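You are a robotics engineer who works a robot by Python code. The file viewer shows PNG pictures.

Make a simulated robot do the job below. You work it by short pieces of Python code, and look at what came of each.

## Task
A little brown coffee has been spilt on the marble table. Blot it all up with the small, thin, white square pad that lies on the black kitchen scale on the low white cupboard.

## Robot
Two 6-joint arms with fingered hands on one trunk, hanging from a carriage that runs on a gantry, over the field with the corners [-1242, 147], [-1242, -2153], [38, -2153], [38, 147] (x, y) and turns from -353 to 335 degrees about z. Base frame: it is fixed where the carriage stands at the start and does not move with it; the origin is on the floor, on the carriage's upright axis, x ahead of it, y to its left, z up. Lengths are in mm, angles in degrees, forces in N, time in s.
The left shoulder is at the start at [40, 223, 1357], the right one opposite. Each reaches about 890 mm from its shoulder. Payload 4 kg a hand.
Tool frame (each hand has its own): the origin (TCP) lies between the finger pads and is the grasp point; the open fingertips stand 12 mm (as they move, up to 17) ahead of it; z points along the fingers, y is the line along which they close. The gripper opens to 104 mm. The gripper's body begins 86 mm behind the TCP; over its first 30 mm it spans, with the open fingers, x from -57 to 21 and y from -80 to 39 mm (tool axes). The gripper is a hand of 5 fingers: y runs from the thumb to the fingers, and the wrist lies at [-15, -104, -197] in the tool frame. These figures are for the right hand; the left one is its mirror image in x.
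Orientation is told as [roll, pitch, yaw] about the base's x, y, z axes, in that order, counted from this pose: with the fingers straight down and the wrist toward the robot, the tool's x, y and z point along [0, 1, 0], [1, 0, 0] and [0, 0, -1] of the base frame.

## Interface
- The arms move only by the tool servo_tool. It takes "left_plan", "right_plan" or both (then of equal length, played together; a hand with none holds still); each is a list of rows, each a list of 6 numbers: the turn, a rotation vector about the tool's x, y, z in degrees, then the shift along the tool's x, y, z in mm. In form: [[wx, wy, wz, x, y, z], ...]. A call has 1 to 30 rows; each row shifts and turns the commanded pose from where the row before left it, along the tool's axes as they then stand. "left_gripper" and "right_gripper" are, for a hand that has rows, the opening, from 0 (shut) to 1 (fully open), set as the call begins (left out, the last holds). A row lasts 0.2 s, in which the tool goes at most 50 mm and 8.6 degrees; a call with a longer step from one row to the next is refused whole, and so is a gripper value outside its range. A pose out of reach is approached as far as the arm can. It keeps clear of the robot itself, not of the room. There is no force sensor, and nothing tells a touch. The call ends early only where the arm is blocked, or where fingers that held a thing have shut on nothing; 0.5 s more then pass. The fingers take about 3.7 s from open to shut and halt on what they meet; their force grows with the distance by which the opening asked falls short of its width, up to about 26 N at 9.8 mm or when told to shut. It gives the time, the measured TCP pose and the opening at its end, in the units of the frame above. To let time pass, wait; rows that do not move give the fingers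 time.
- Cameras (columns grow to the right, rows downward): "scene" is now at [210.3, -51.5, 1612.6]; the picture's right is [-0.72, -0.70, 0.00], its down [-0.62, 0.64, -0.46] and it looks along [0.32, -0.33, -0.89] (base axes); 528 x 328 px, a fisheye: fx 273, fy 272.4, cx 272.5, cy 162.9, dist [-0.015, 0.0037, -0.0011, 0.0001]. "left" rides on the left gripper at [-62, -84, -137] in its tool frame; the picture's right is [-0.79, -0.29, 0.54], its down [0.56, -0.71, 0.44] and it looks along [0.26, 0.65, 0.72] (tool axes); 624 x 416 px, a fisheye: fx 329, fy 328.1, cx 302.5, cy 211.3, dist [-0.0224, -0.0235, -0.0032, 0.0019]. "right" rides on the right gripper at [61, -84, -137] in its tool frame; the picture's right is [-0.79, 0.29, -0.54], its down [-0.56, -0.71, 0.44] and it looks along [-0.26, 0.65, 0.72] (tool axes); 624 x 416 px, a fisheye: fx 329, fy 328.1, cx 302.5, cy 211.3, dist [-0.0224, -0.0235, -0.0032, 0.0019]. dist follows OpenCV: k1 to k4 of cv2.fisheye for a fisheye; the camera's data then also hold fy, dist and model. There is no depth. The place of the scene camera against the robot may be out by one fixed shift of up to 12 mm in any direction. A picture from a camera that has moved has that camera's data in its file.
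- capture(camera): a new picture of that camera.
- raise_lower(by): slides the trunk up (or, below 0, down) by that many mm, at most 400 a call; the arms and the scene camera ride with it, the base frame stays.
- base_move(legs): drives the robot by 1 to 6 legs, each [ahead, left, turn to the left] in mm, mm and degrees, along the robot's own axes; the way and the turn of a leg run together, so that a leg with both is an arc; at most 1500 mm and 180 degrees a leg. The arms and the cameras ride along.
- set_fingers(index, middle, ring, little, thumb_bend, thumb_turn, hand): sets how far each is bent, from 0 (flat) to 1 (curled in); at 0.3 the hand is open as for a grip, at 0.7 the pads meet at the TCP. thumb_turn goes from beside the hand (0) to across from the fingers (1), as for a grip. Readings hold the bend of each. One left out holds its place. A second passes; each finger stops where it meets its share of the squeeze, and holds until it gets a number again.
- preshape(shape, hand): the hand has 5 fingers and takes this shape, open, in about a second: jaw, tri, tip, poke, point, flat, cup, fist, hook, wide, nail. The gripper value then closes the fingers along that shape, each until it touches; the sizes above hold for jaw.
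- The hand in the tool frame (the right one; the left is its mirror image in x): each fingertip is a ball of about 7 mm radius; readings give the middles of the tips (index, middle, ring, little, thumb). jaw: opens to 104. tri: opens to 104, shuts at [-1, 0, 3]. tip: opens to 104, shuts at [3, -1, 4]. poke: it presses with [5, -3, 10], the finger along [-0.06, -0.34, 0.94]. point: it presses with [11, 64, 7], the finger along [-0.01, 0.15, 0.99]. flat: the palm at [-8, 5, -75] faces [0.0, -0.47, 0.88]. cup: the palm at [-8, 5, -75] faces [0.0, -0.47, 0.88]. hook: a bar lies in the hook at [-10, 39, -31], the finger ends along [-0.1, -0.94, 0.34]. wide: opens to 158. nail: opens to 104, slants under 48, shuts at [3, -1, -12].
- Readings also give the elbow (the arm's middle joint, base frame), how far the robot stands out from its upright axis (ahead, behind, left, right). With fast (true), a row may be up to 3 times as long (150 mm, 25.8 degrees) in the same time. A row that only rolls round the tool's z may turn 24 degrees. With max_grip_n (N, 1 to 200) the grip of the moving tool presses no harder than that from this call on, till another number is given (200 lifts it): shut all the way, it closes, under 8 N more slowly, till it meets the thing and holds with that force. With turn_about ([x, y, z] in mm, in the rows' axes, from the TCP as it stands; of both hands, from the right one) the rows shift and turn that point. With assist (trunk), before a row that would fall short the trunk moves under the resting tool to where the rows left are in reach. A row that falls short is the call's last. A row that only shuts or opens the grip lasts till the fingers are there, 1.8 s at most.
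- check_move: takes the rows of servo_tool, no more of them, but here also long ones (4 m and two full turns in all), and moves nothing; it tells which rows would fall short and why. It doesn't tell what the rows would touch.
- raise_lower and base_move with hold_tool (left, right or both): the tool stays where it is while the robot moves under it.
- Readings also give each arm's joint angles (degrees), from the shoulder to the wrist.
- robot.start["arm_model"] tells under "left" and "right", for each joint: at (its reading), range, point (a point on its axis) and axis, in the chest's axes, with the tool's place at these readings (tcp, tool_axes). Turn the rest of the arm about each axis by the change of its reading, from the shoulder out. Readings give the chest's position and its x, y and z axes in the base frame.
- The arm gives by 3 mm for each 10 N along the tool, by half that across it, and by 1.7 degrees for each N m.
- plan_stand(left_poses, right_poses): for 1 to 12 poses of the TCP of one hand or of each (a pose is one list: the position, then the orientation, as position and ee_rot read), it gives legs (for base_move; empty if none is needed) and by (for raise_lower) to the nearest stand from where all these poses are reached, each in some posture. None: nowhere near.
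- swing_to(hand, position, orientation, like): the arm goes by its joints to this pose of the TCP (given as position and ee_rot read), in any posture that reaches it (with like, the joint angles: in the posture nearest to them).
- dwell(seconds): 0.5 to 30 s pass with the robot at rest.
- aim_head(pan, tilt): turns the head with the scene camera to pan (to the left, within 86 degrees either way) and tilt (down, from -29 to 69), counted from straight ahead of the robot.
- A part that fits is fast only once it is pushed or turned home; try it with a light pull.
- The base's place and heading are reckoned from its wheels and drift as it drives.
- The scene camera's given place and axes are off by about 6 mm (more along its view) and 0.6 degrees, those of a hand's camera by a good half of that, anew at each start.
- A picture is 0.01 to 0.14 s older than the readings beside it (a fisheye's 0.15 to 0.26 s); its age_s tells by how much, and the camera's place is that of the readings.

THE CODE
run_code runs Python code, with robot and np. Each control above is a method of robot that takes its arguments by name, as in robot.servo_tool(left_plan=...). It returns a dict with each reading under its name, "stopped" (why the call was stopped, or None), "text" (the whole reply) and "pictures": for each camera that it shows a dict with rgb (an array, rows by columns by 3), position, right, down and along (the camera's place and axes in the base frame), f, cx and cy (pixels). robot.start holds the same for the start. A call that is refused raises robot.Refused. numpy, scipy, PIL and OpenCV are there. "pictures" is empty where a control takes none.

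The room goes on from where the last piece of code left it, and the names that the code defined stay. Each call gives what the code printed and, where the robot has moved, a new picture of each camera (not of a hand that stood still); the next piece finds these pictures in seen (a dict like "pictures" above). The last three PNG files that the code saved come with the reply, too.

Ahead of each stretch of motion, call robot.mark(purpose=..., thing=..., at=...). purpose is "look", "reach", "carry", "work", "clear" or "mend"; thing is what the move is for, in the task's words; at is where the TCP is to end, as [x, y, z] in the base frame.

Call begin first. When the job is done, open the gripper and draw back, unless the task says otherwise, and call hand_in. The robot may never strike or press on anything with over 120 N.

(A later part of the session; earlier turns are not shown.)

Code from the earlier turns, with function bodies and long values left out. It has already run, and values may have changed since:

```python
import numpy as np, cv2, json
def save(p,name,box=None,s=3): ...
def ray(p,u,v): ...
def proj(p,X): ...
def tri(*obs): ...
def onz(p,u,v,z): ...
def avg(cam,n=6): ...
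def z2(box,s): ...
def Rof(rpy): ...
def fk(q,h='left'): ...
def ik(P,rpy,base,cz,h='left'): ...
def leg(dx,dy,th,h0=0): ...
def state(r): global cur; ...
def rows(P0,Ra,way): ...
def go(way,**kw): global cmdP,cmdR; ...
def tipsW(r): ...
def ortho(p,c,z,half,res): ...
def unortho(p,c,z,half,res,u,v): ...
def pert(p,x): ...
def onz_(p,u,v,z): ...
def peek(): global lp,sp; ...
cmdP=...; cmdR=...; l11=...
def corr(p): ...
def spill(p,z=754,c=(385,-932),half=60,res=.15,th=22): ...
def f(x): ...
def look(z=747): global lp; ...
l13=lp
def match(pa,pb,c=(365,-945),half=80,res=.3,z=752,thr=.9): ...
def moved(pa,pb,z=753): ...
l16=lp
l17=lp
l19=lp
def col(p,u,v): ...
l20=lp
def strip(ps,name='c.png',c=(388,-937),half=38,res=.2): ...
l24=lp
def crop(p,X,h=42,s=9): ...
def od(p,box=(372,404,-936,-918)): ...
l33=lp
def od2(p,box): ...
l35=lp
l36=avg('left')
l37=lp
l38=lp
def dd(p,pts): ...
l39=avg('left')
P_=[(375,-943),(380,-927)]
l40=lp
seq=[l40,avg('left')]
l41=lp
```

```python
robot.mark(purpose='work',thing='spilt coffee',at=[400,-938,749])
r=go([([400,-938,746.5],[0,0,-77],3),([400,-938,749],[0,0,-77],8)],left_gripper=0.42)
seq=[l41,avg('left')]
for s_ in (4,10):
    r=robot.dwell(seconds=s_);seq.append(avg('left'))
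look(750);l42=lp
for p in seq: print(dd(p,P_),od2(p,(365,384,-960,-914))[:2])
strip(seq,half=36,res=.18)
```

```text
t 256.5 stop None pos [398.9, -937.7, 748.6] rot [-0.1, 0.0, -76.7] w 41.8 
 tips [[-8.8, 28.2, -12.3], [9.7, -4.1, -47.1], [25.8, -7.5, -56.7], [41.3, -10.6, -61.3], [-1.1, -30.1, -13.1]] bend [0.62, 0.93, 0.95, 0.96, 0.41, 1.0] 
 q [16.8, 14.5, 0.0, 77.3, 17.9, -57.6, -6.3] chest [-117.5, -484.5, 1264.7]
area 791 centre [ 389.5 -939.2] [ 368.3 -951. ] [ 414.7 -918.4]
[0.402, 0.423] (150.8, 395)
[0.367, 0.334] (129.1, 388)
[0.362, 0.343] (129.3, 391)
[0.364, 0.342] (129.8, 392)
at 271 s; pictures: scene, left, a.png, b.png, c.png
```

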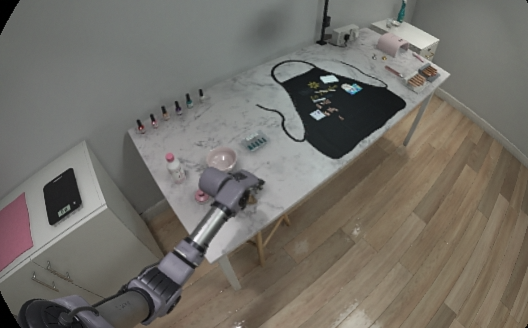

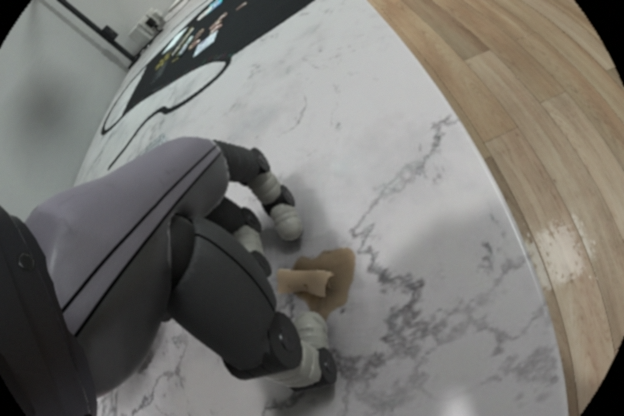

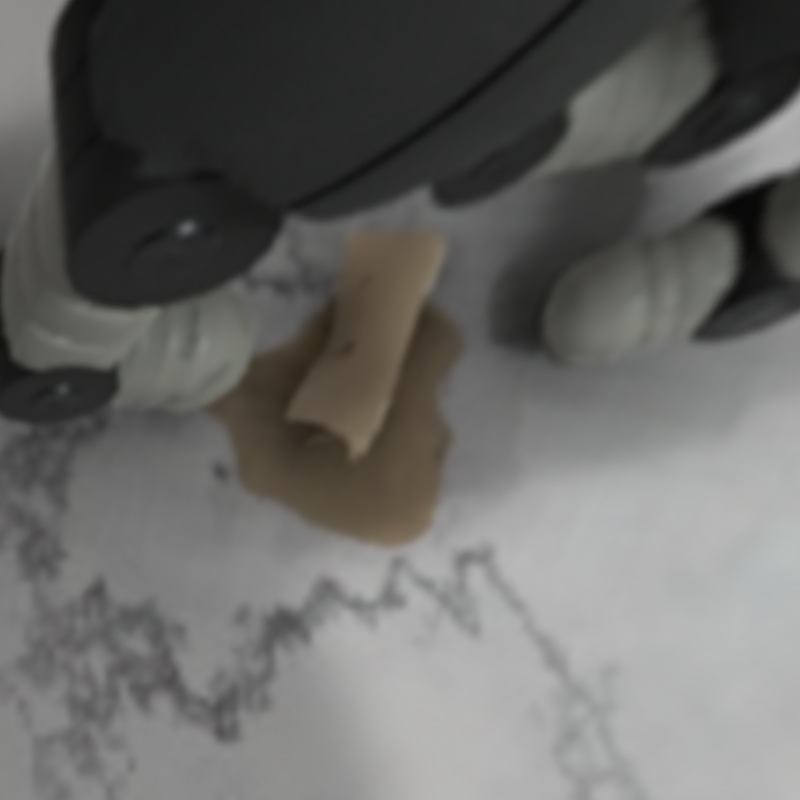

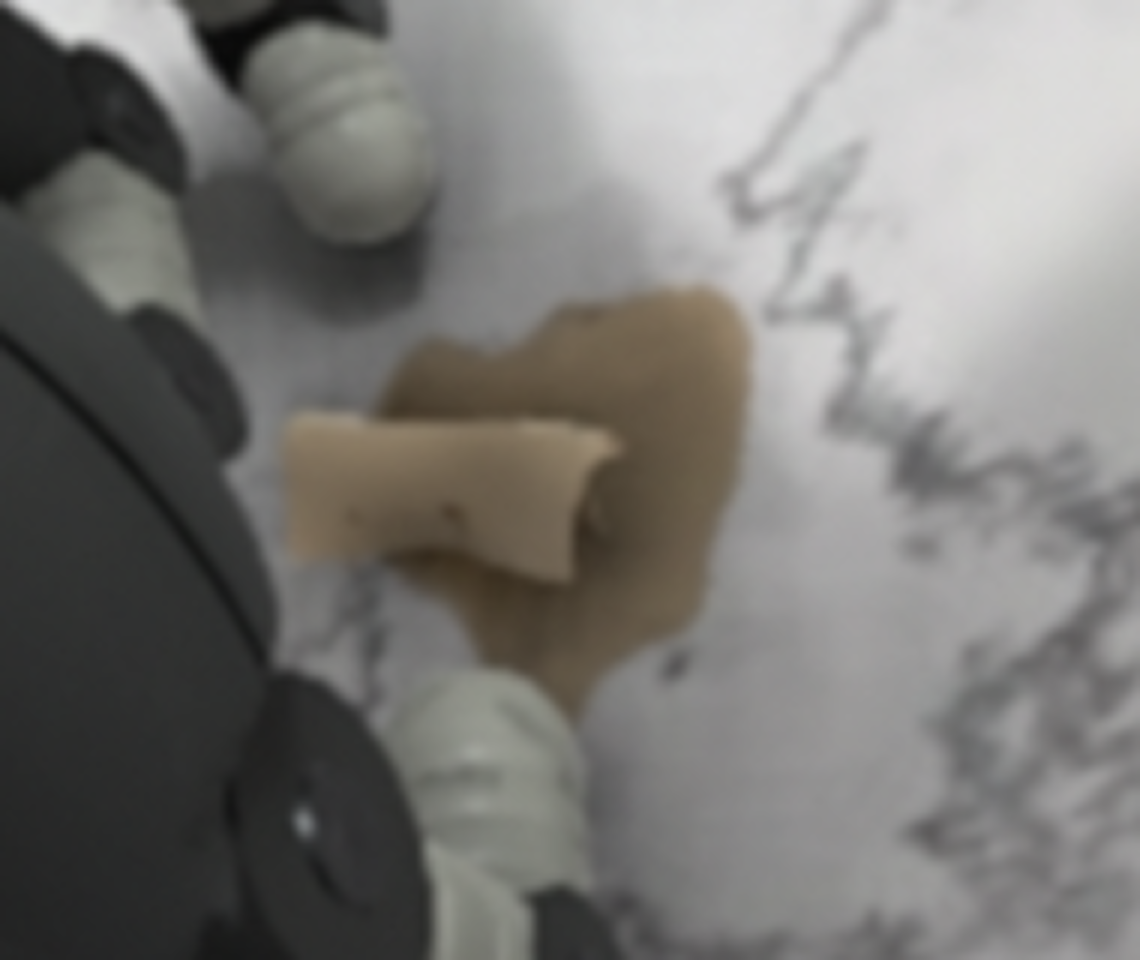

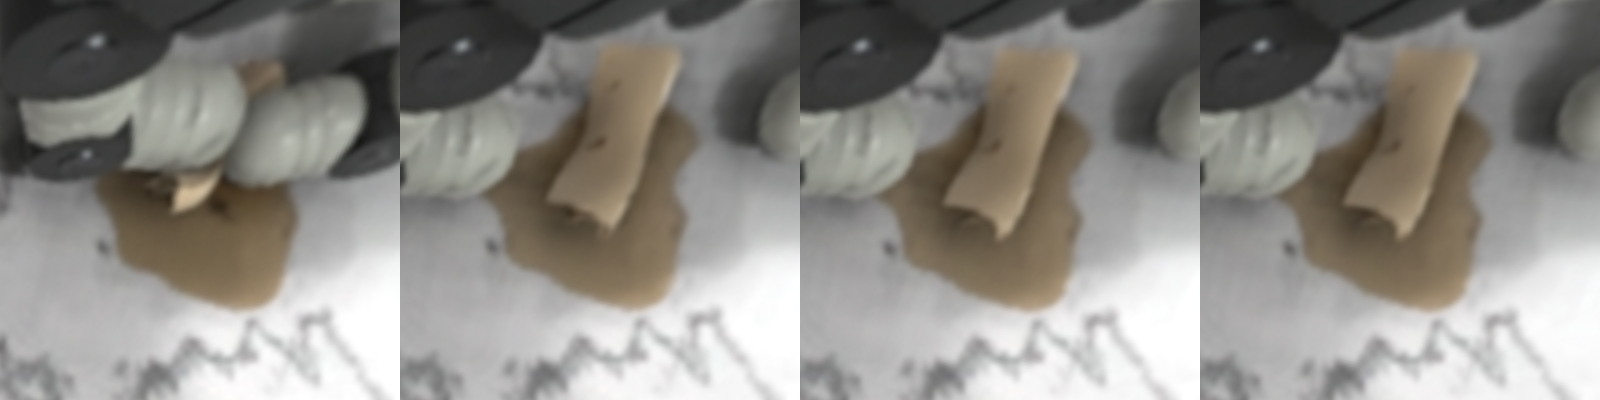

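```python
print(ik([399,-933,745],[0,0,-12],(-117.5,-484.5,-75),1264),ik([565,-930,810],[0,0,-12],(-117.5,-484.5,-75),1264))
W=[([399,-937,760],[0,0,-72],2),([399.3,-933,760],[0,0,-17],5),([399.3,-933,749],[0,0,-12],3)]
c=robot.check_move(left_plan=rows(cmdP,cmdR,[(P,Rof(o),n) for P,o,n in W]+[([565,-930,815],Rof([0,0,-12]),6)]))['text'];print(c)
if c.startswith('every'):
    robot.mark(purpose='reach',thing='white square pad',at=[399.3,-933,749])
    r=go(W)
    look(750);l43=lp;sc43=avg('scene')
    save(sc43,'c.png',(150,120,290,230),8)
```

```text
(array([ 22.,   2.,   0.,  64., -32., -70.,  69.]), np.float64(0.0), array([ 164., -615.,  957.])) (array([ 36.,  19.,   0.,  49., -16., -65.,  59.]), np.float64(0.0), array([ 271., -646., 1019.]))
every row is in reach
left fingertips at the last pose, as now bent (base frame): [[589.0, -944.0, 825.0], [562.0, -919.0, 860.0], [562.0, -902.0, 869.0], [562.0, -886.0, 875.0], [534.0, -924.0, 826.0]]
t 272.9 stop None pos [399.6, -932.5, 748.0] rot [-0.3, -0.1, -12.0] w 41.8 
 tips [[-8.8, 28.2, -12.3], [9.7, -4.1, -47.1], [25.8, -7.5, -56.7], [41.3, -10.6, -61.3], [-1.1, -30.1, -13.1]] bend [0.62, 0.93, 0.95, 0.96, 0.41, 1.0] 
 q [22.4, 2.0, 0.0, 64.0, -32.2, -70.2, 68.9] chest [-117.5, -484.4, 1264.6]
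area 614 centre [ 390.6 -939.1] [ 368.  -949.2] [ 413.3 -924.9]
at 273 s; pictures: scene, left, a.png, b.png, c.png
```

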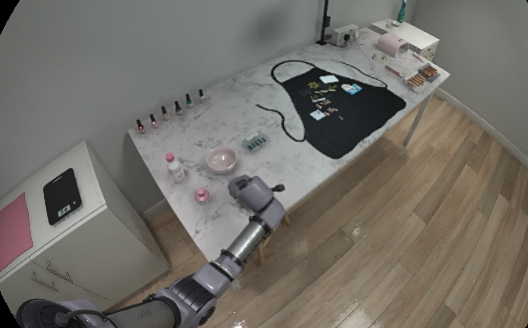

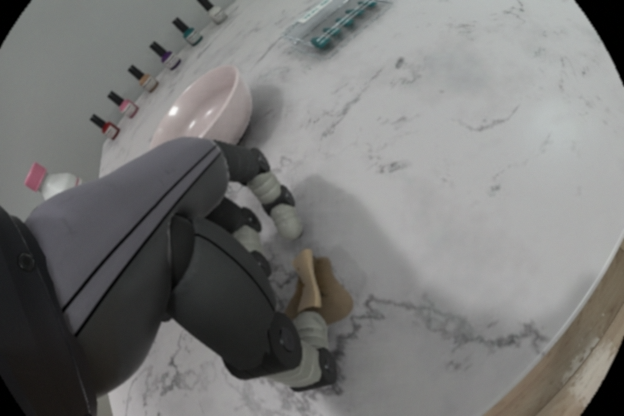

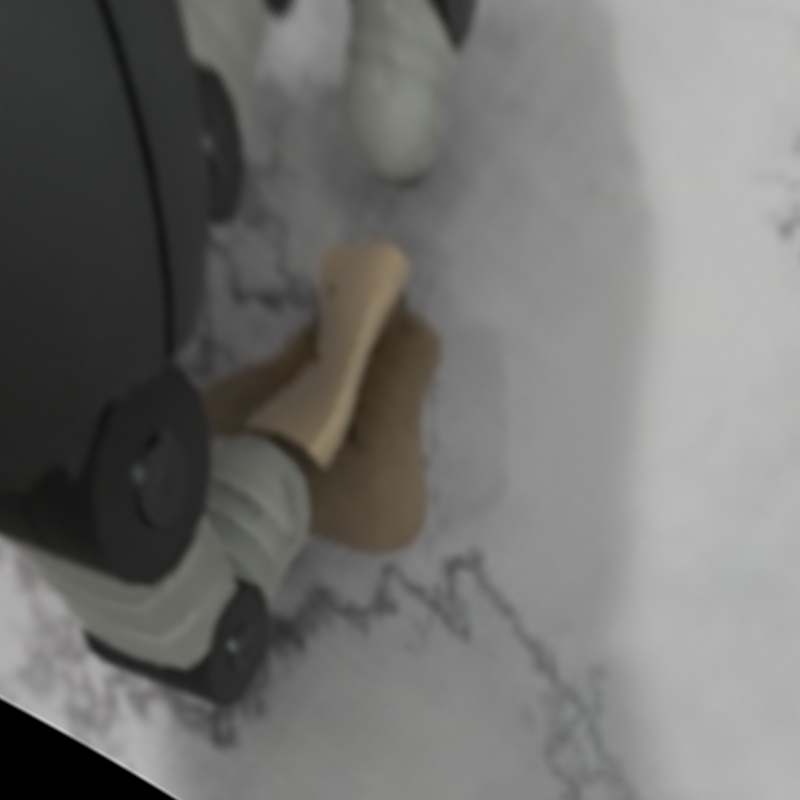

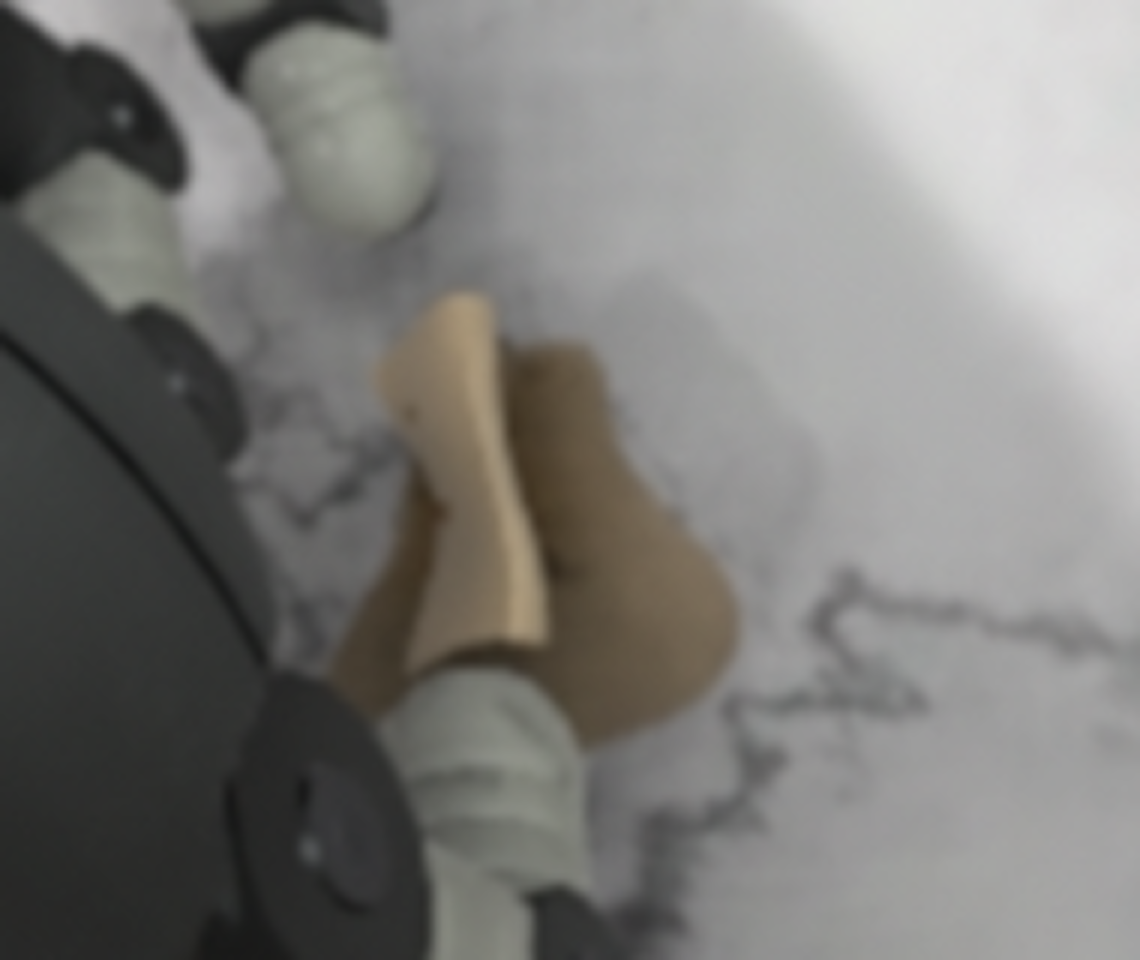

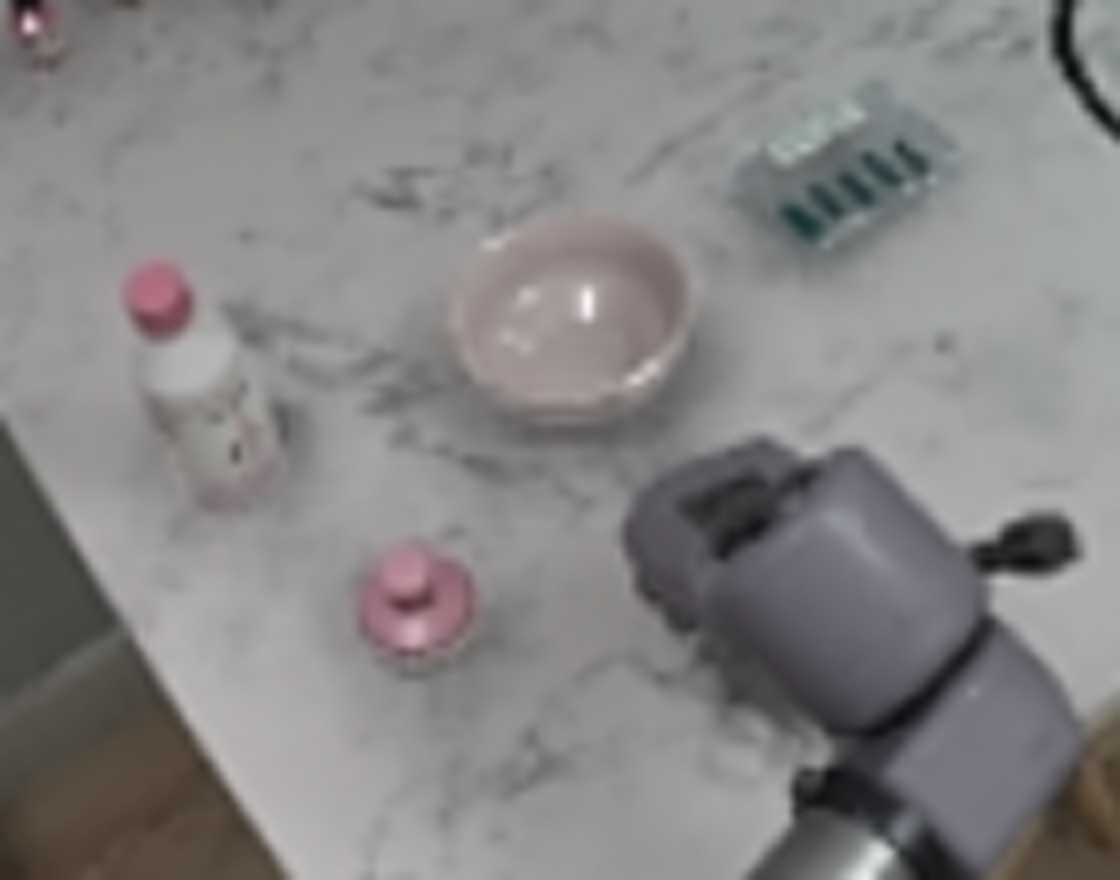

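```python
robot.mark(purpose='reach',thing='white square pad',at=[399.3,-932.5,745])
r=go([([399.3,-932.5,745],[0,0,-12],2)])
r=go([([399.3,-932.5,745],[0,0,-12],5)],left_gripper=0.21,max_grip_n=2)
look(750);l44=lp
P2=[(376,-944),(388,-945)]
def dd(p,pts,refp=(385,-972)):
    ref=col(p,*proj(corr(p),[*refp,750]).round().astype(int));out=[]
    for q in pts:
        c_=col(p,*proj(corr(p),[*q,750]).round().astype(int));out.append(round(float(np.log(c_[0]/c_[2])-np.log(ref[0]/ref[2])),3))
    return out
print(dd(l43,P2),dd(l44,P2))
```

```text
t 273.5 stop None pos [399.0, -932.6, 745.2] rot [-0.4, -0.2, -12.2] w 42.0 
 tips [[-8.1, 27.8, -12.4], [9.7, -4.1, -47.1], [25.8, -7.5, -56.7], [41.3, -10.6, -61.3], [-1.1, -30.1, -13.1]] bend [0.63, 0.93, 0.95, 0.96, 0.41, 1.0] 
 q [22.4, 2.1, 0.0, 63.6, -32.4, -69.6, 69.2] chest [-117.4, -484.5, 1264.7]
t 275.8 stop None pos [399.4, -932.7, 744.3] rot [-0.3, 0.0, -12.1] w 19.9 
 tips [[-7.1, 14.5, -13.5], [10.3, -4.8, -50.1], [26.0, -7.5, -58.0], [42.2, -9.6, -64.3], [-1.4, -19.7, -13.5]] bend [0.73, 0.95, 0.97, 0.97, 0.5, 1.0] 
 q [22.4, 2.1, 0.0, 63.4, -32.3, -69.6, 69.2] chest [-117.4, -484.5, 1264.7]
area 501 centre [ 394.5 -940.1] [ 370.  -951.9] [ 410.  -925.8]
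[0.332, 0.365] [0.28, 0.286]
at 276 s; pictures: scene, left, a.png, b.png
```

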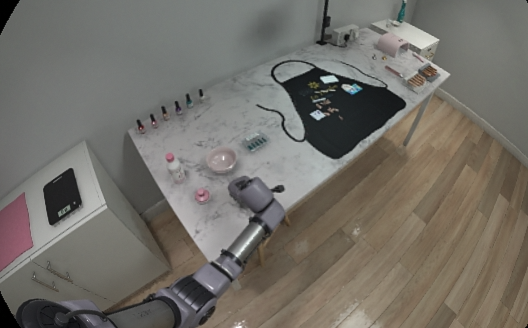

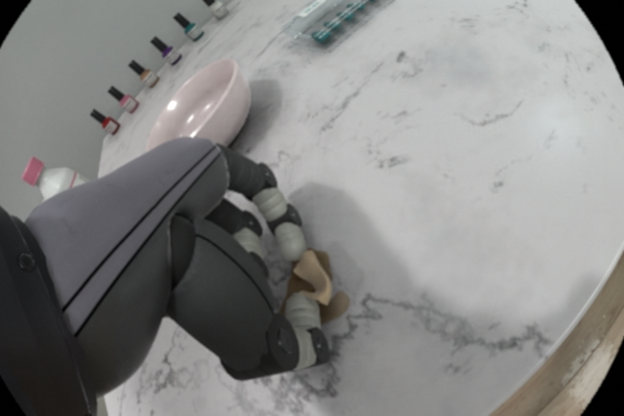

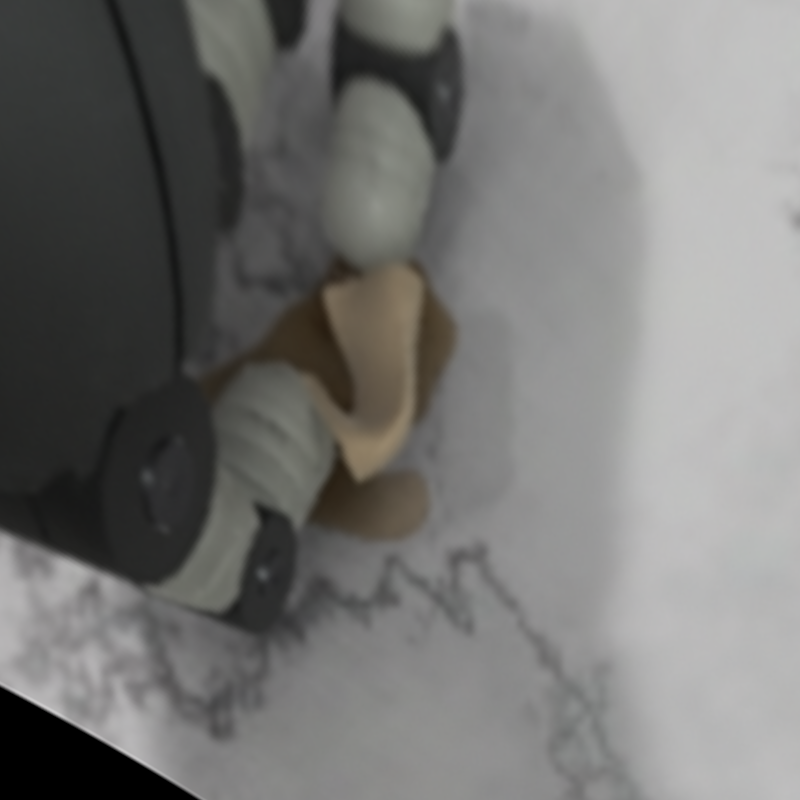

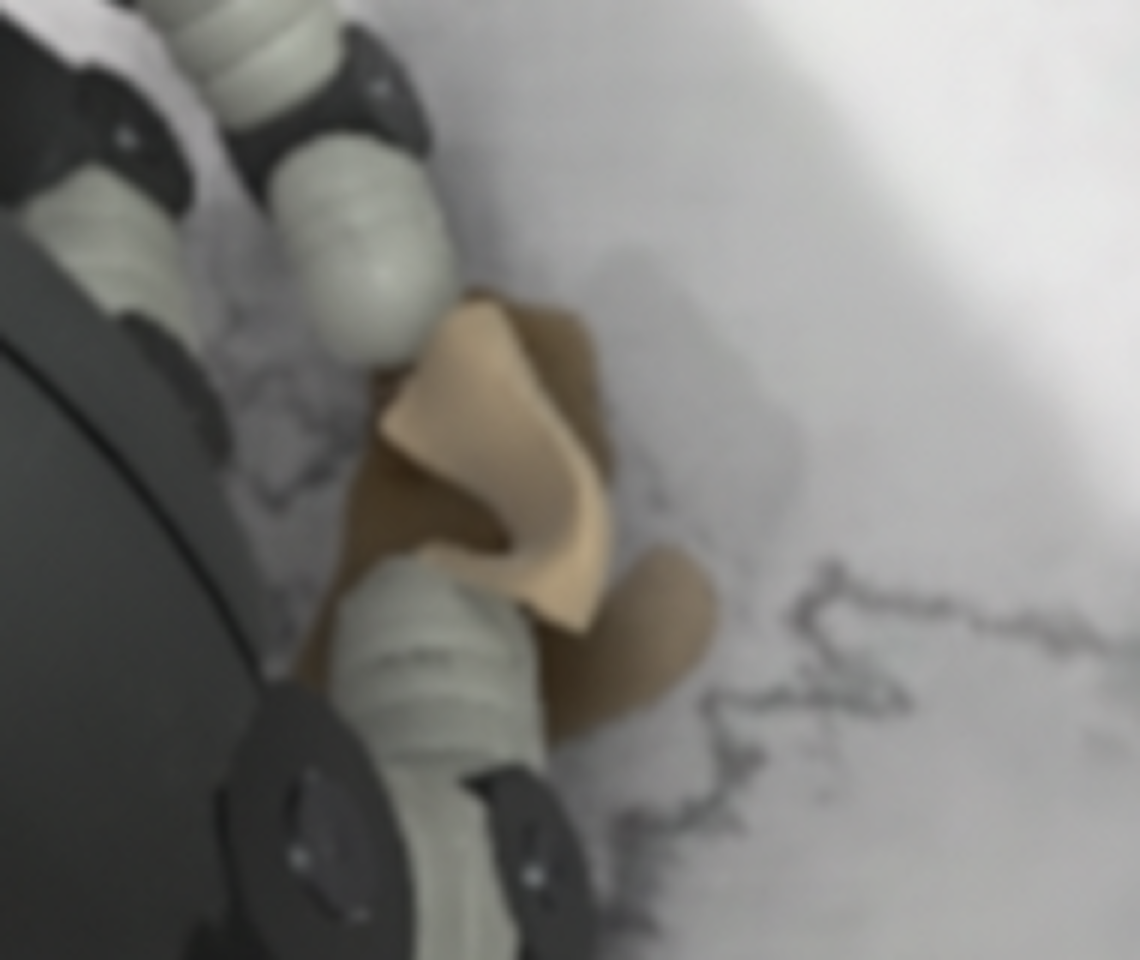

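```python
seq=[l43,l44]
for s_ in (3,6):
    r=robot.dwell(seconds=s_);seq.append(avg('left'))
look(750);l45=lp
for p in seq: print(dd(p,[(374,-944),(400,-949),(396,-930)]))
strip(seq,half=36,res=.18)
```

```text
area 281 centre [ 395.1 -942.4] [ 376.3 -948. ] [ 410.  -933.7]
[0.327, 0.148, 0.476]
[0.281, 0.475, 0.547]
[0.015, 0.001, 0.016]
[0.015, 0.001, 0.003]
at 285 s; pictures: scene, a.png, b.png, c.png
```

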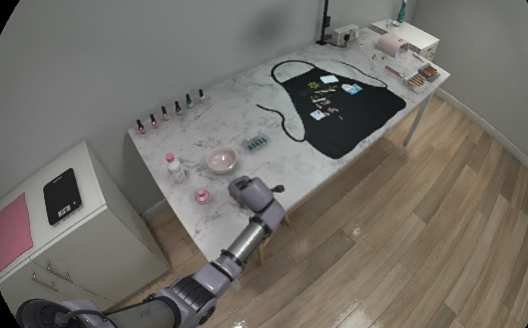

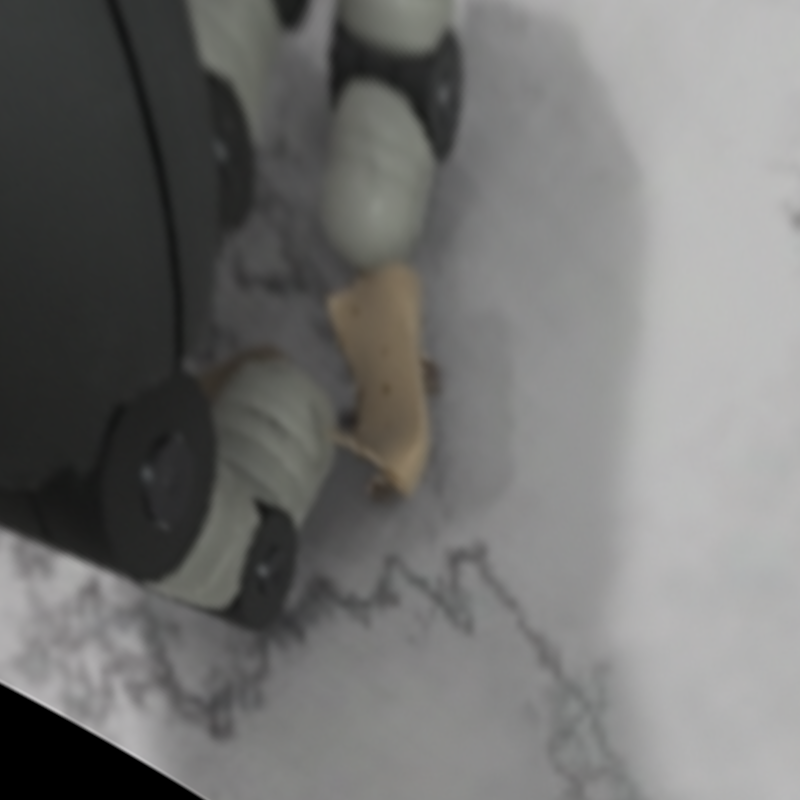

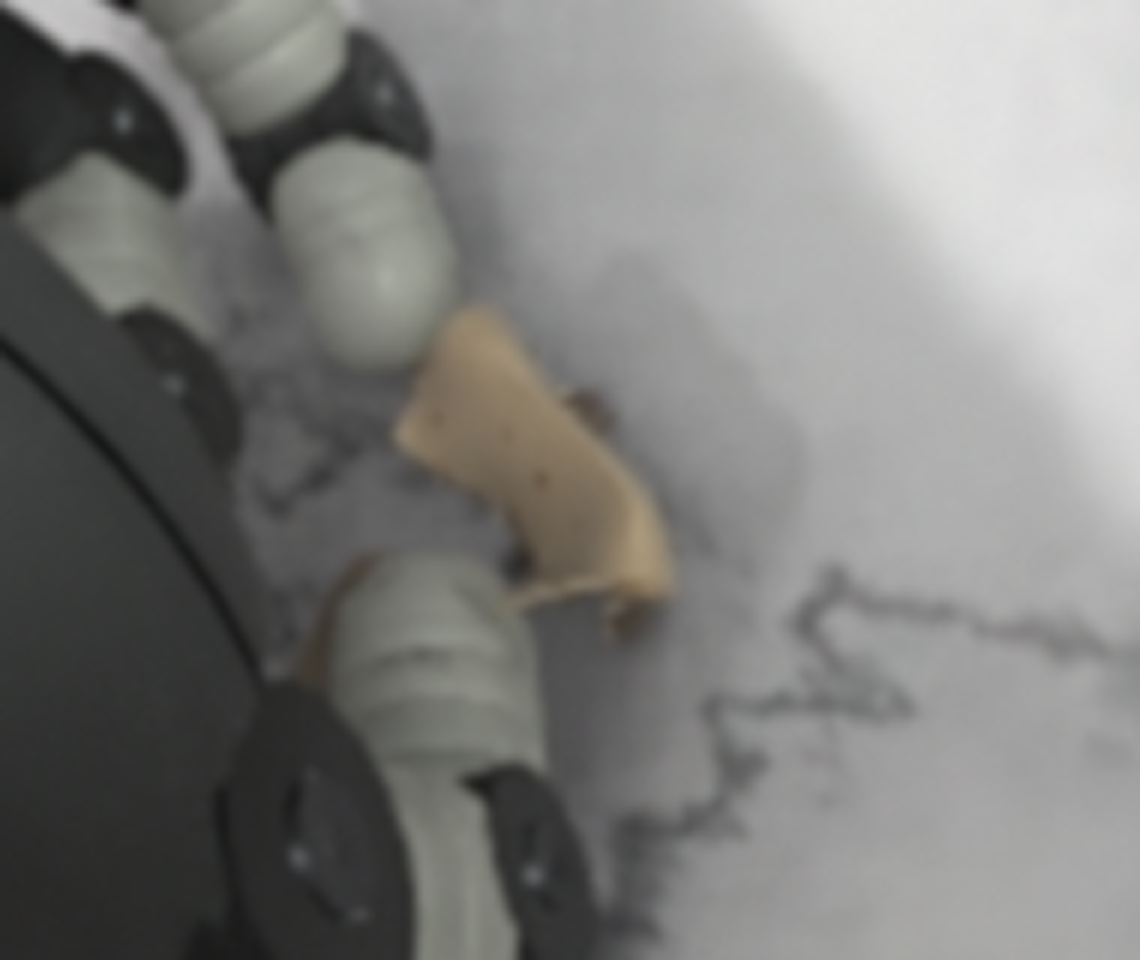

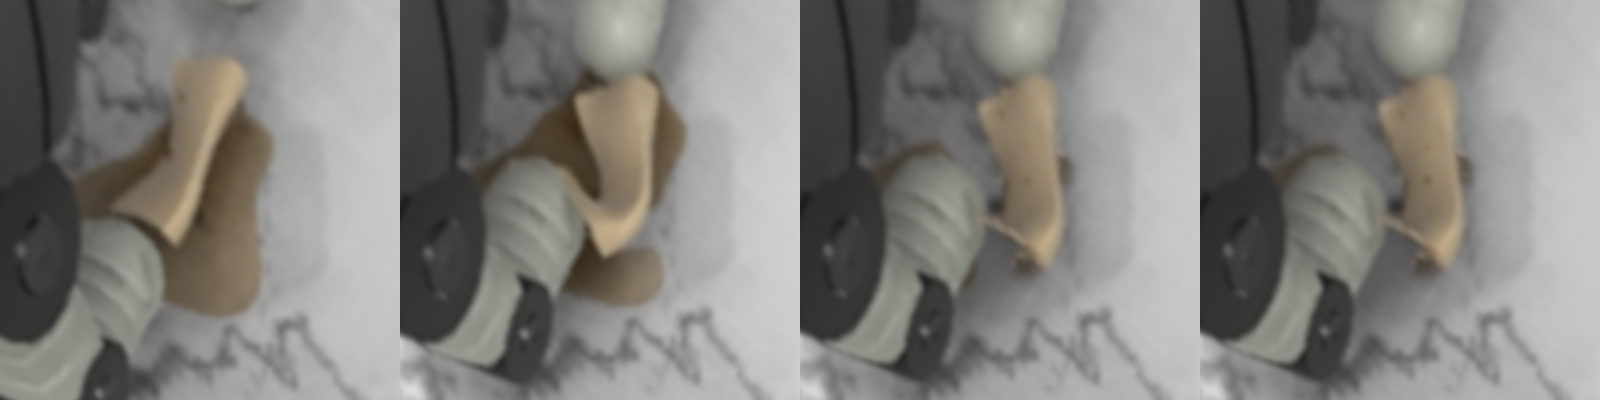

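```python
robot.mark(purpose='work',thing='spilt coffee',at=[393,-933,750])
r=go([([399.3,-932.5,747],[0,0,-12],4),([399,-933,762],[0,0,-15],4),([393,-933,762],[0,0,-66],6),([393,-933,751],[0,0,-70],3)],left_gripper=0.44)
seq=[l45,avg('left')]
for s_ in (2,4):
    r=robot.dwell(seconds=s_);seq.append(avg('left'))
look(750);l46=lp
strip(seq,half=36,res=.18)
```

```text
t 289.2 stop None pos [392.8, -934.1, 749.7] rot [0.1, -0.3, -69.6] w 44.3 
 tips [[-9.6, 28.4, -11.7], [10.2, -4.7, -46.2], [25.7, -7.3, -55.0], [42.2, -10.0, -62.3], [-0.9, -31.2, -12.8]] bend [0.61, 0.93, 0.95, 0.96, 0.4, 1.0] 
 q [14.9, 12.4, 0.0, 79.5, 9.9, -57.4, 3.1] chest [-117.5, -484.5, 1264.6]
area 384 centre [ 393.6 -944.9] [ 375.7 -952.8] [ 409.4 -922. ]
at 295 s; pictures: scene, left, a.png, b.png, c.png
```

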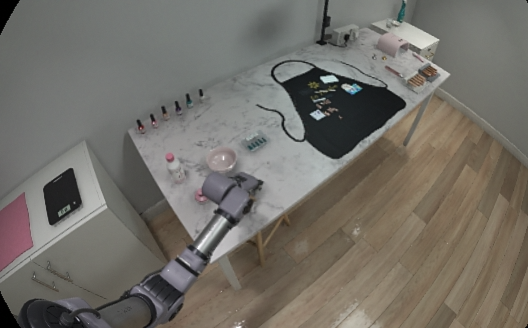

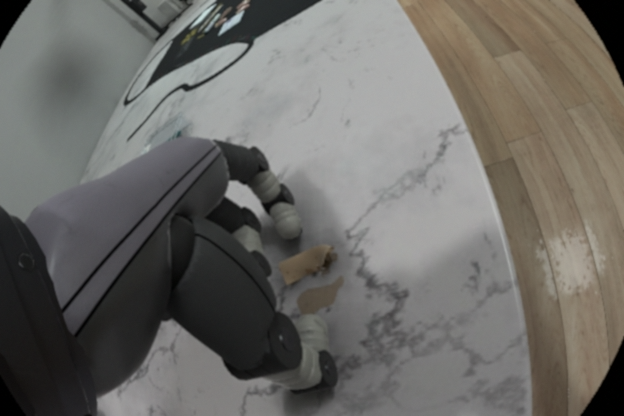

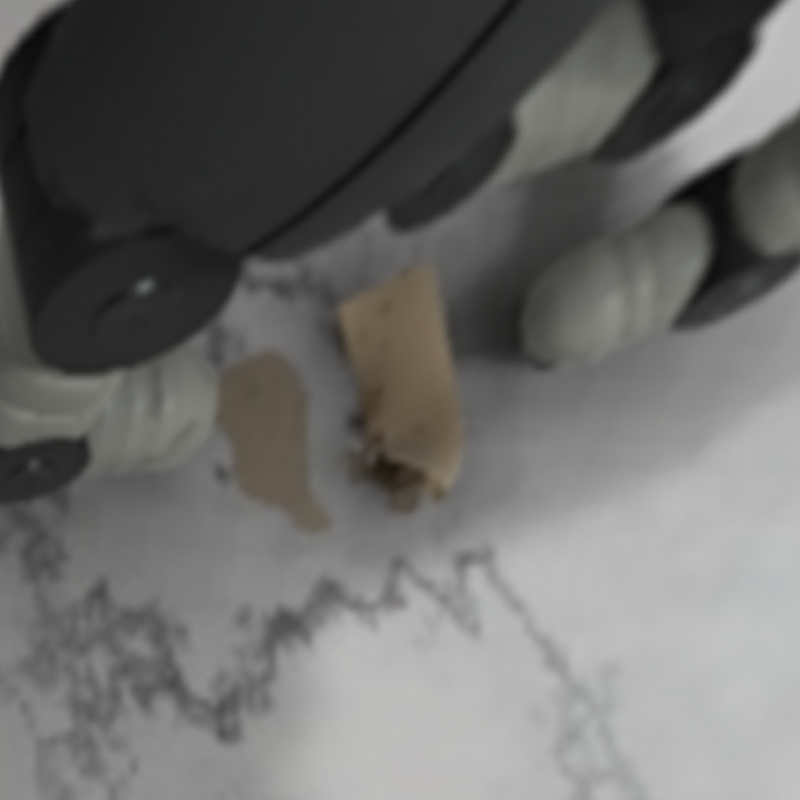

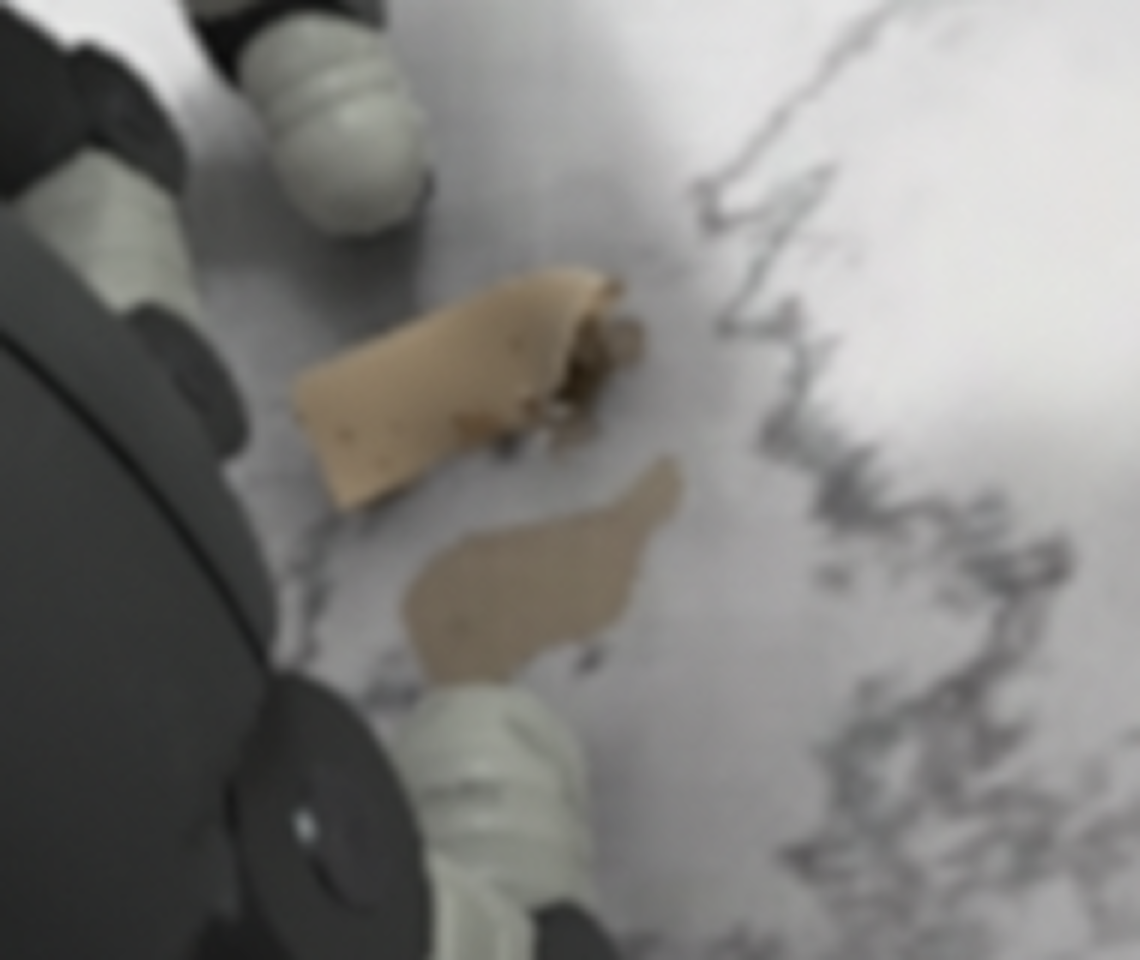

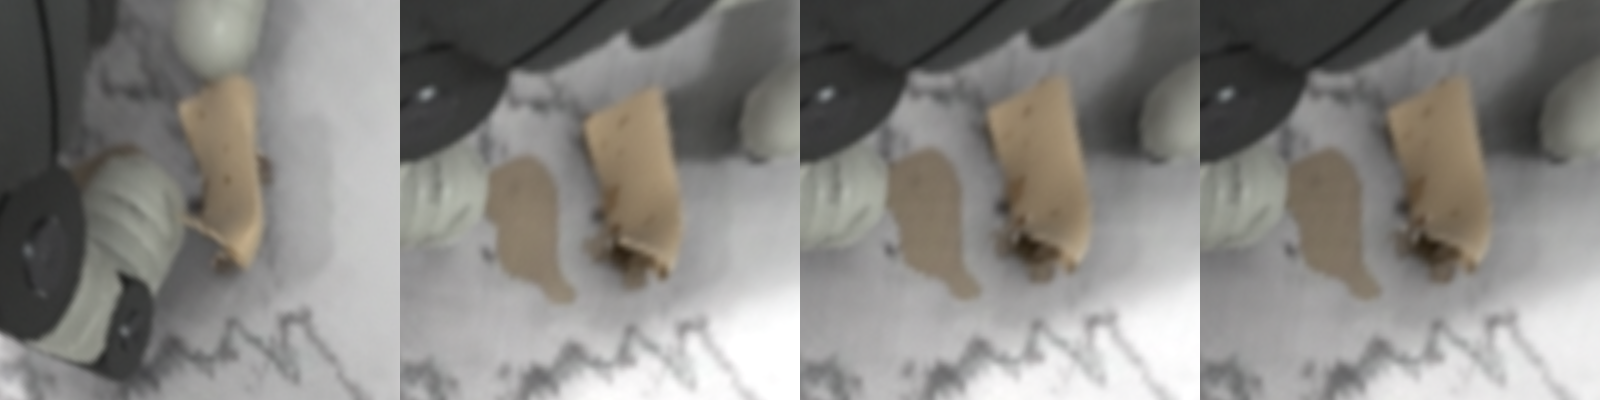

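```python
robot.mark(purpose='work',thing='spilt coffee',at=[384,-908,747])
r=go([([392,-927,747],[0,0,-70],3),([384,-908,747],[0,0,-70],12),([388,-922,750],[0,0,-70],4)])
seq=[l46,avg('left')]
for s_ in (3,6):
    r=robot.dwell(seconds=s_);seq.append(avg('left'))
look(750);l47=lp
strip(seq,half=36,res=.18)
```

```text
t 299.3 stop None pos [386.0, -921.7, 747.9] rot [0.1, -0.3, -69.6] w 44.6 
 tips [[-9.6, 28.4, -11.7], [10.2, -4.7, -46.2], [25.7, -7.3, -55.0], [42.2, -10.0, -62.3], [-0.9, -31.2, -12.8]] bend [0.61, 0.93, 0.95, 0.96, 0.4, 1.0] 
 q [12.4, 12.3, 0.0, 82.6, 9.5, -58.0, 3.9] chest [-117.6, -484.6, 1264.6]
area 658 centre [ 386.6 -934.1] [ 370.  -950.5] [ 409.9 -916.6]
at 308 s; pictures: scene, left, a.png, b.png, c.png
```

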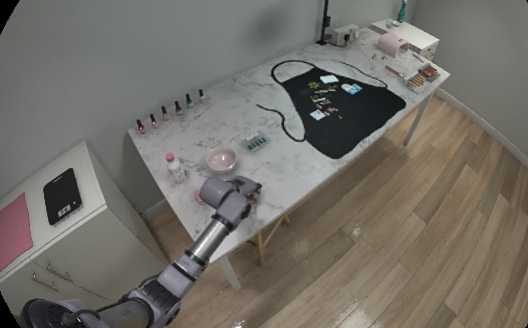

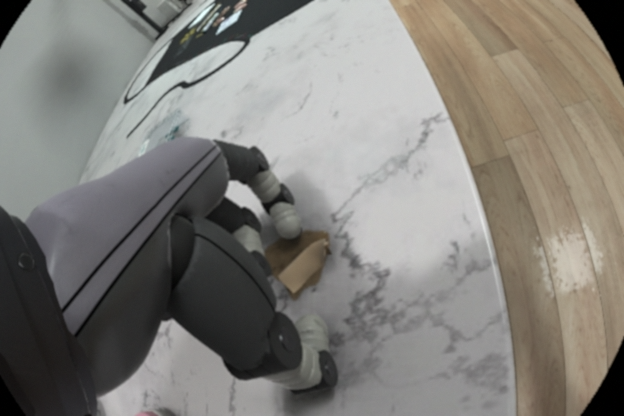

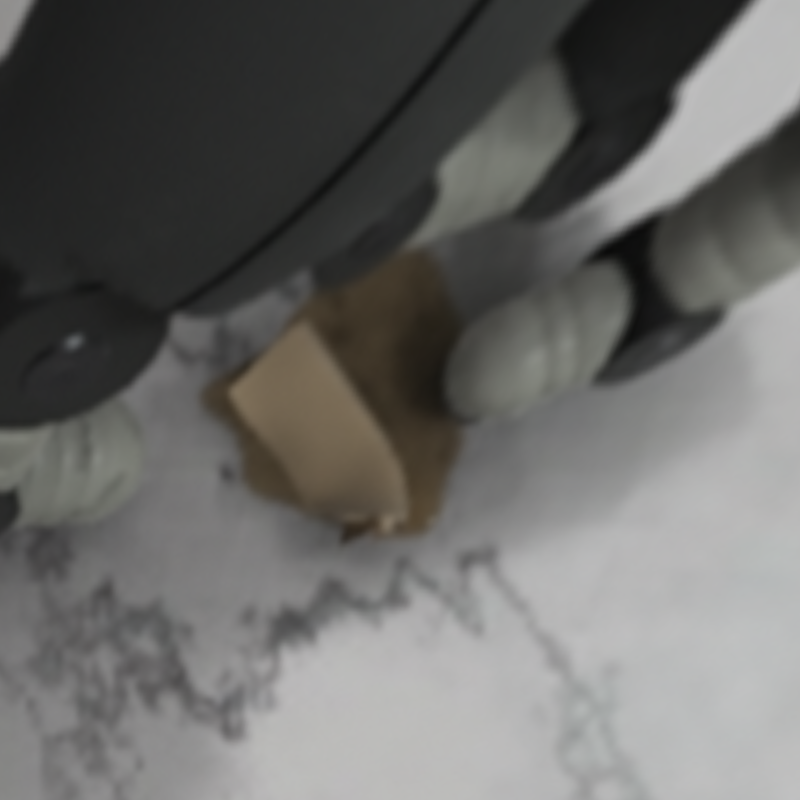

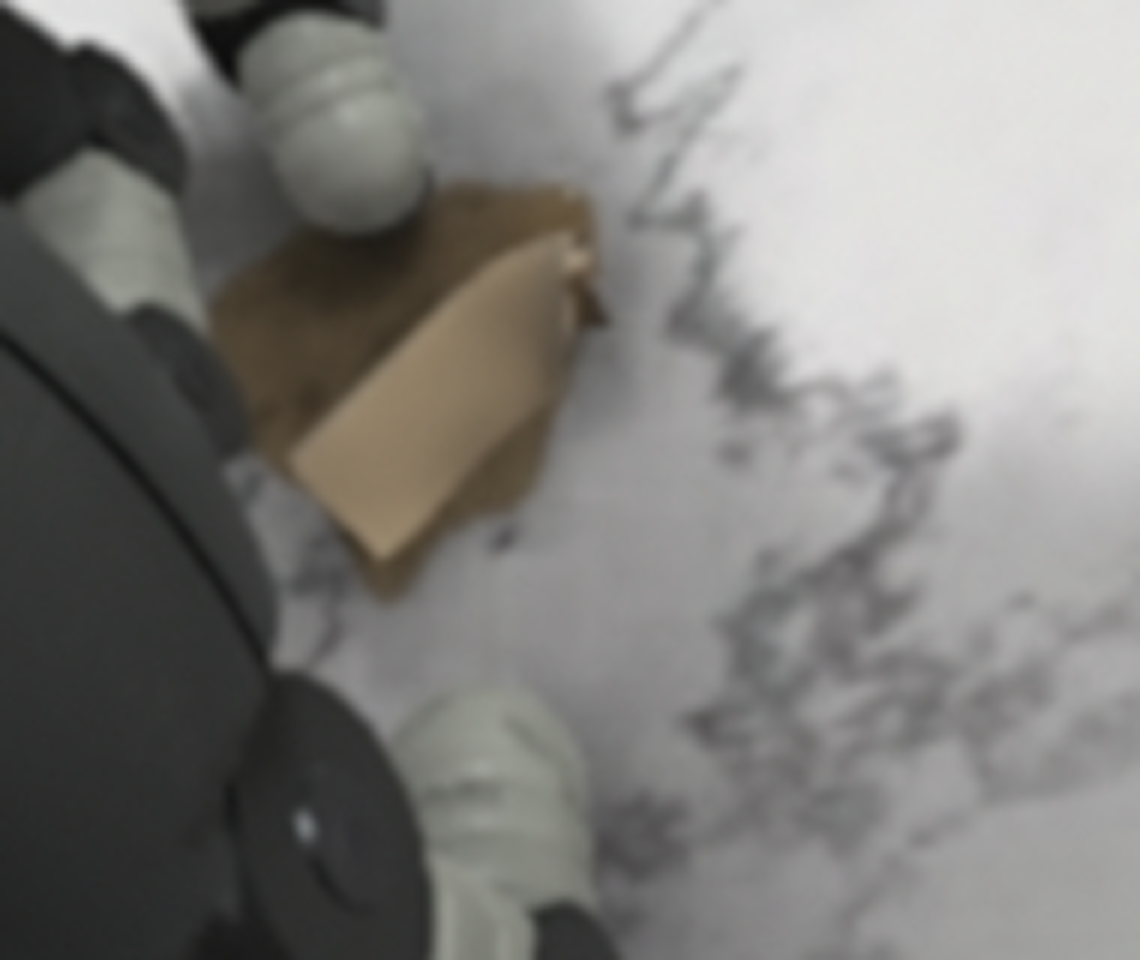

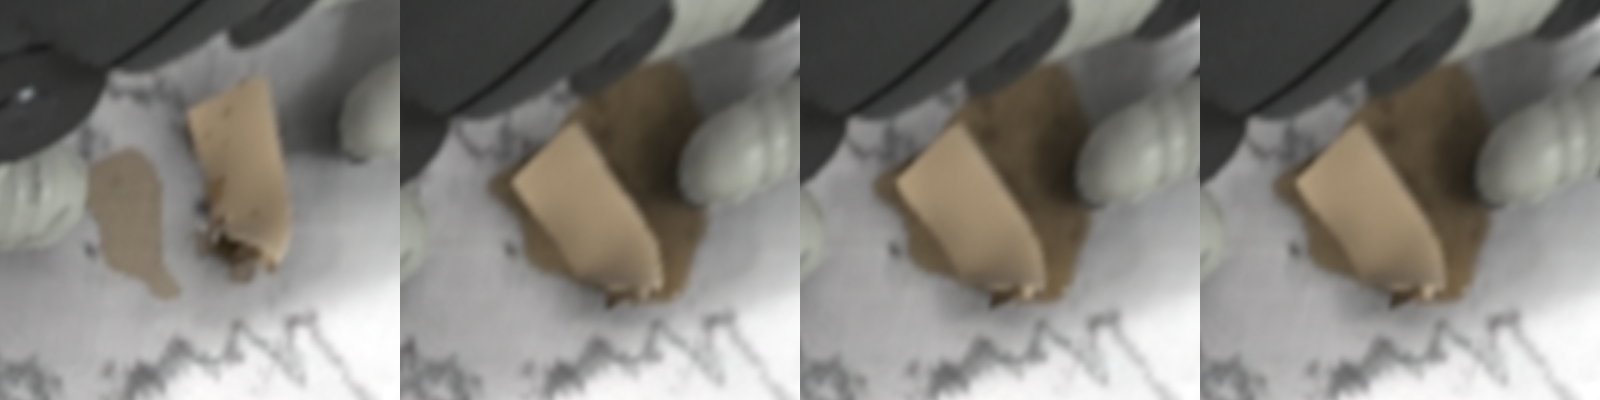

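```python
def dmap(p,c=(388,-937),half=34,res=.17):
    o=ortho(corr(p),c,750,half,res)+1;d=np.log(o[...,0]/o[...,2]);d-=np.median(d[-40:])
    return cv2.applyColorMap(np.uint8(np.clip(d/.9,0,1)*255),cv2.COLORMAP_TURBO)[...,::-1]
bar=cv2.applyColorMap(np.uint8(np.tile(np.linspace(0,255,1600),(20,1))),cv2.COLORMAP_TURBO)[...,::-1].copy()
for k in range(1,9): bar[:,int(1600*k/9)]=0
save(np.vstack([np.hstack([dmap(p) for p in (l19,l20,l24,l35)]),np.hstack([dmap(p) for p in (l38,l41,l42,l43)]),np.hstack([dmap(p) for p in (l44,l46,l47,l33)]),bar]),'a.png',s=1)
```

```text
Traceback (most recent call last):
  File "code61", line 7, in <module>
    save(np.vstack([np.hstack([dmap(p) for p in (l19,l20,l24,l35)]),np.hstack([dmap(p) for p in (l38,l41,l42,l43)]),np.hstack([dmap(p) for p in (l44,l46,l47,l33)]),bar]),'a.png',s=1)
         ~~~~~~~~~^^^^^^^^^^^^^^^^^^^^^^^^^^^^^^^^^^^^^^^^^^^^^^^^^^^^^^^^^^^^^^^^^^^^^^^^^^^^^^^^^^^^^^^^^^^^^^^^^^^^^^^^^^^^^^^^^^^^^^^^^^^^^^^^^^^^^^^^^^^^^^^^^^^^^^^
ValueError: all the input array dimensions except for the concatenation axis must match exactly, but along dimension 1, the array at index 0 has size 1596 and the array at index 3 has size 1600
at 308 s; pictures: none, as the robot has not moved
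```

```python
save(np.vstack([np.hstack([dmap(p) for p in (l19,l20,l24,l35)]),np.hstack([dmap(p) for p in (l38,l41,l42,l43)]),np.hstack([dmap(p) for p in (l44,l46,l47,l33)]),bar[:,:1596]]),'a.png',s=1)
```

```text
at 308 s; pictures: a.png
```

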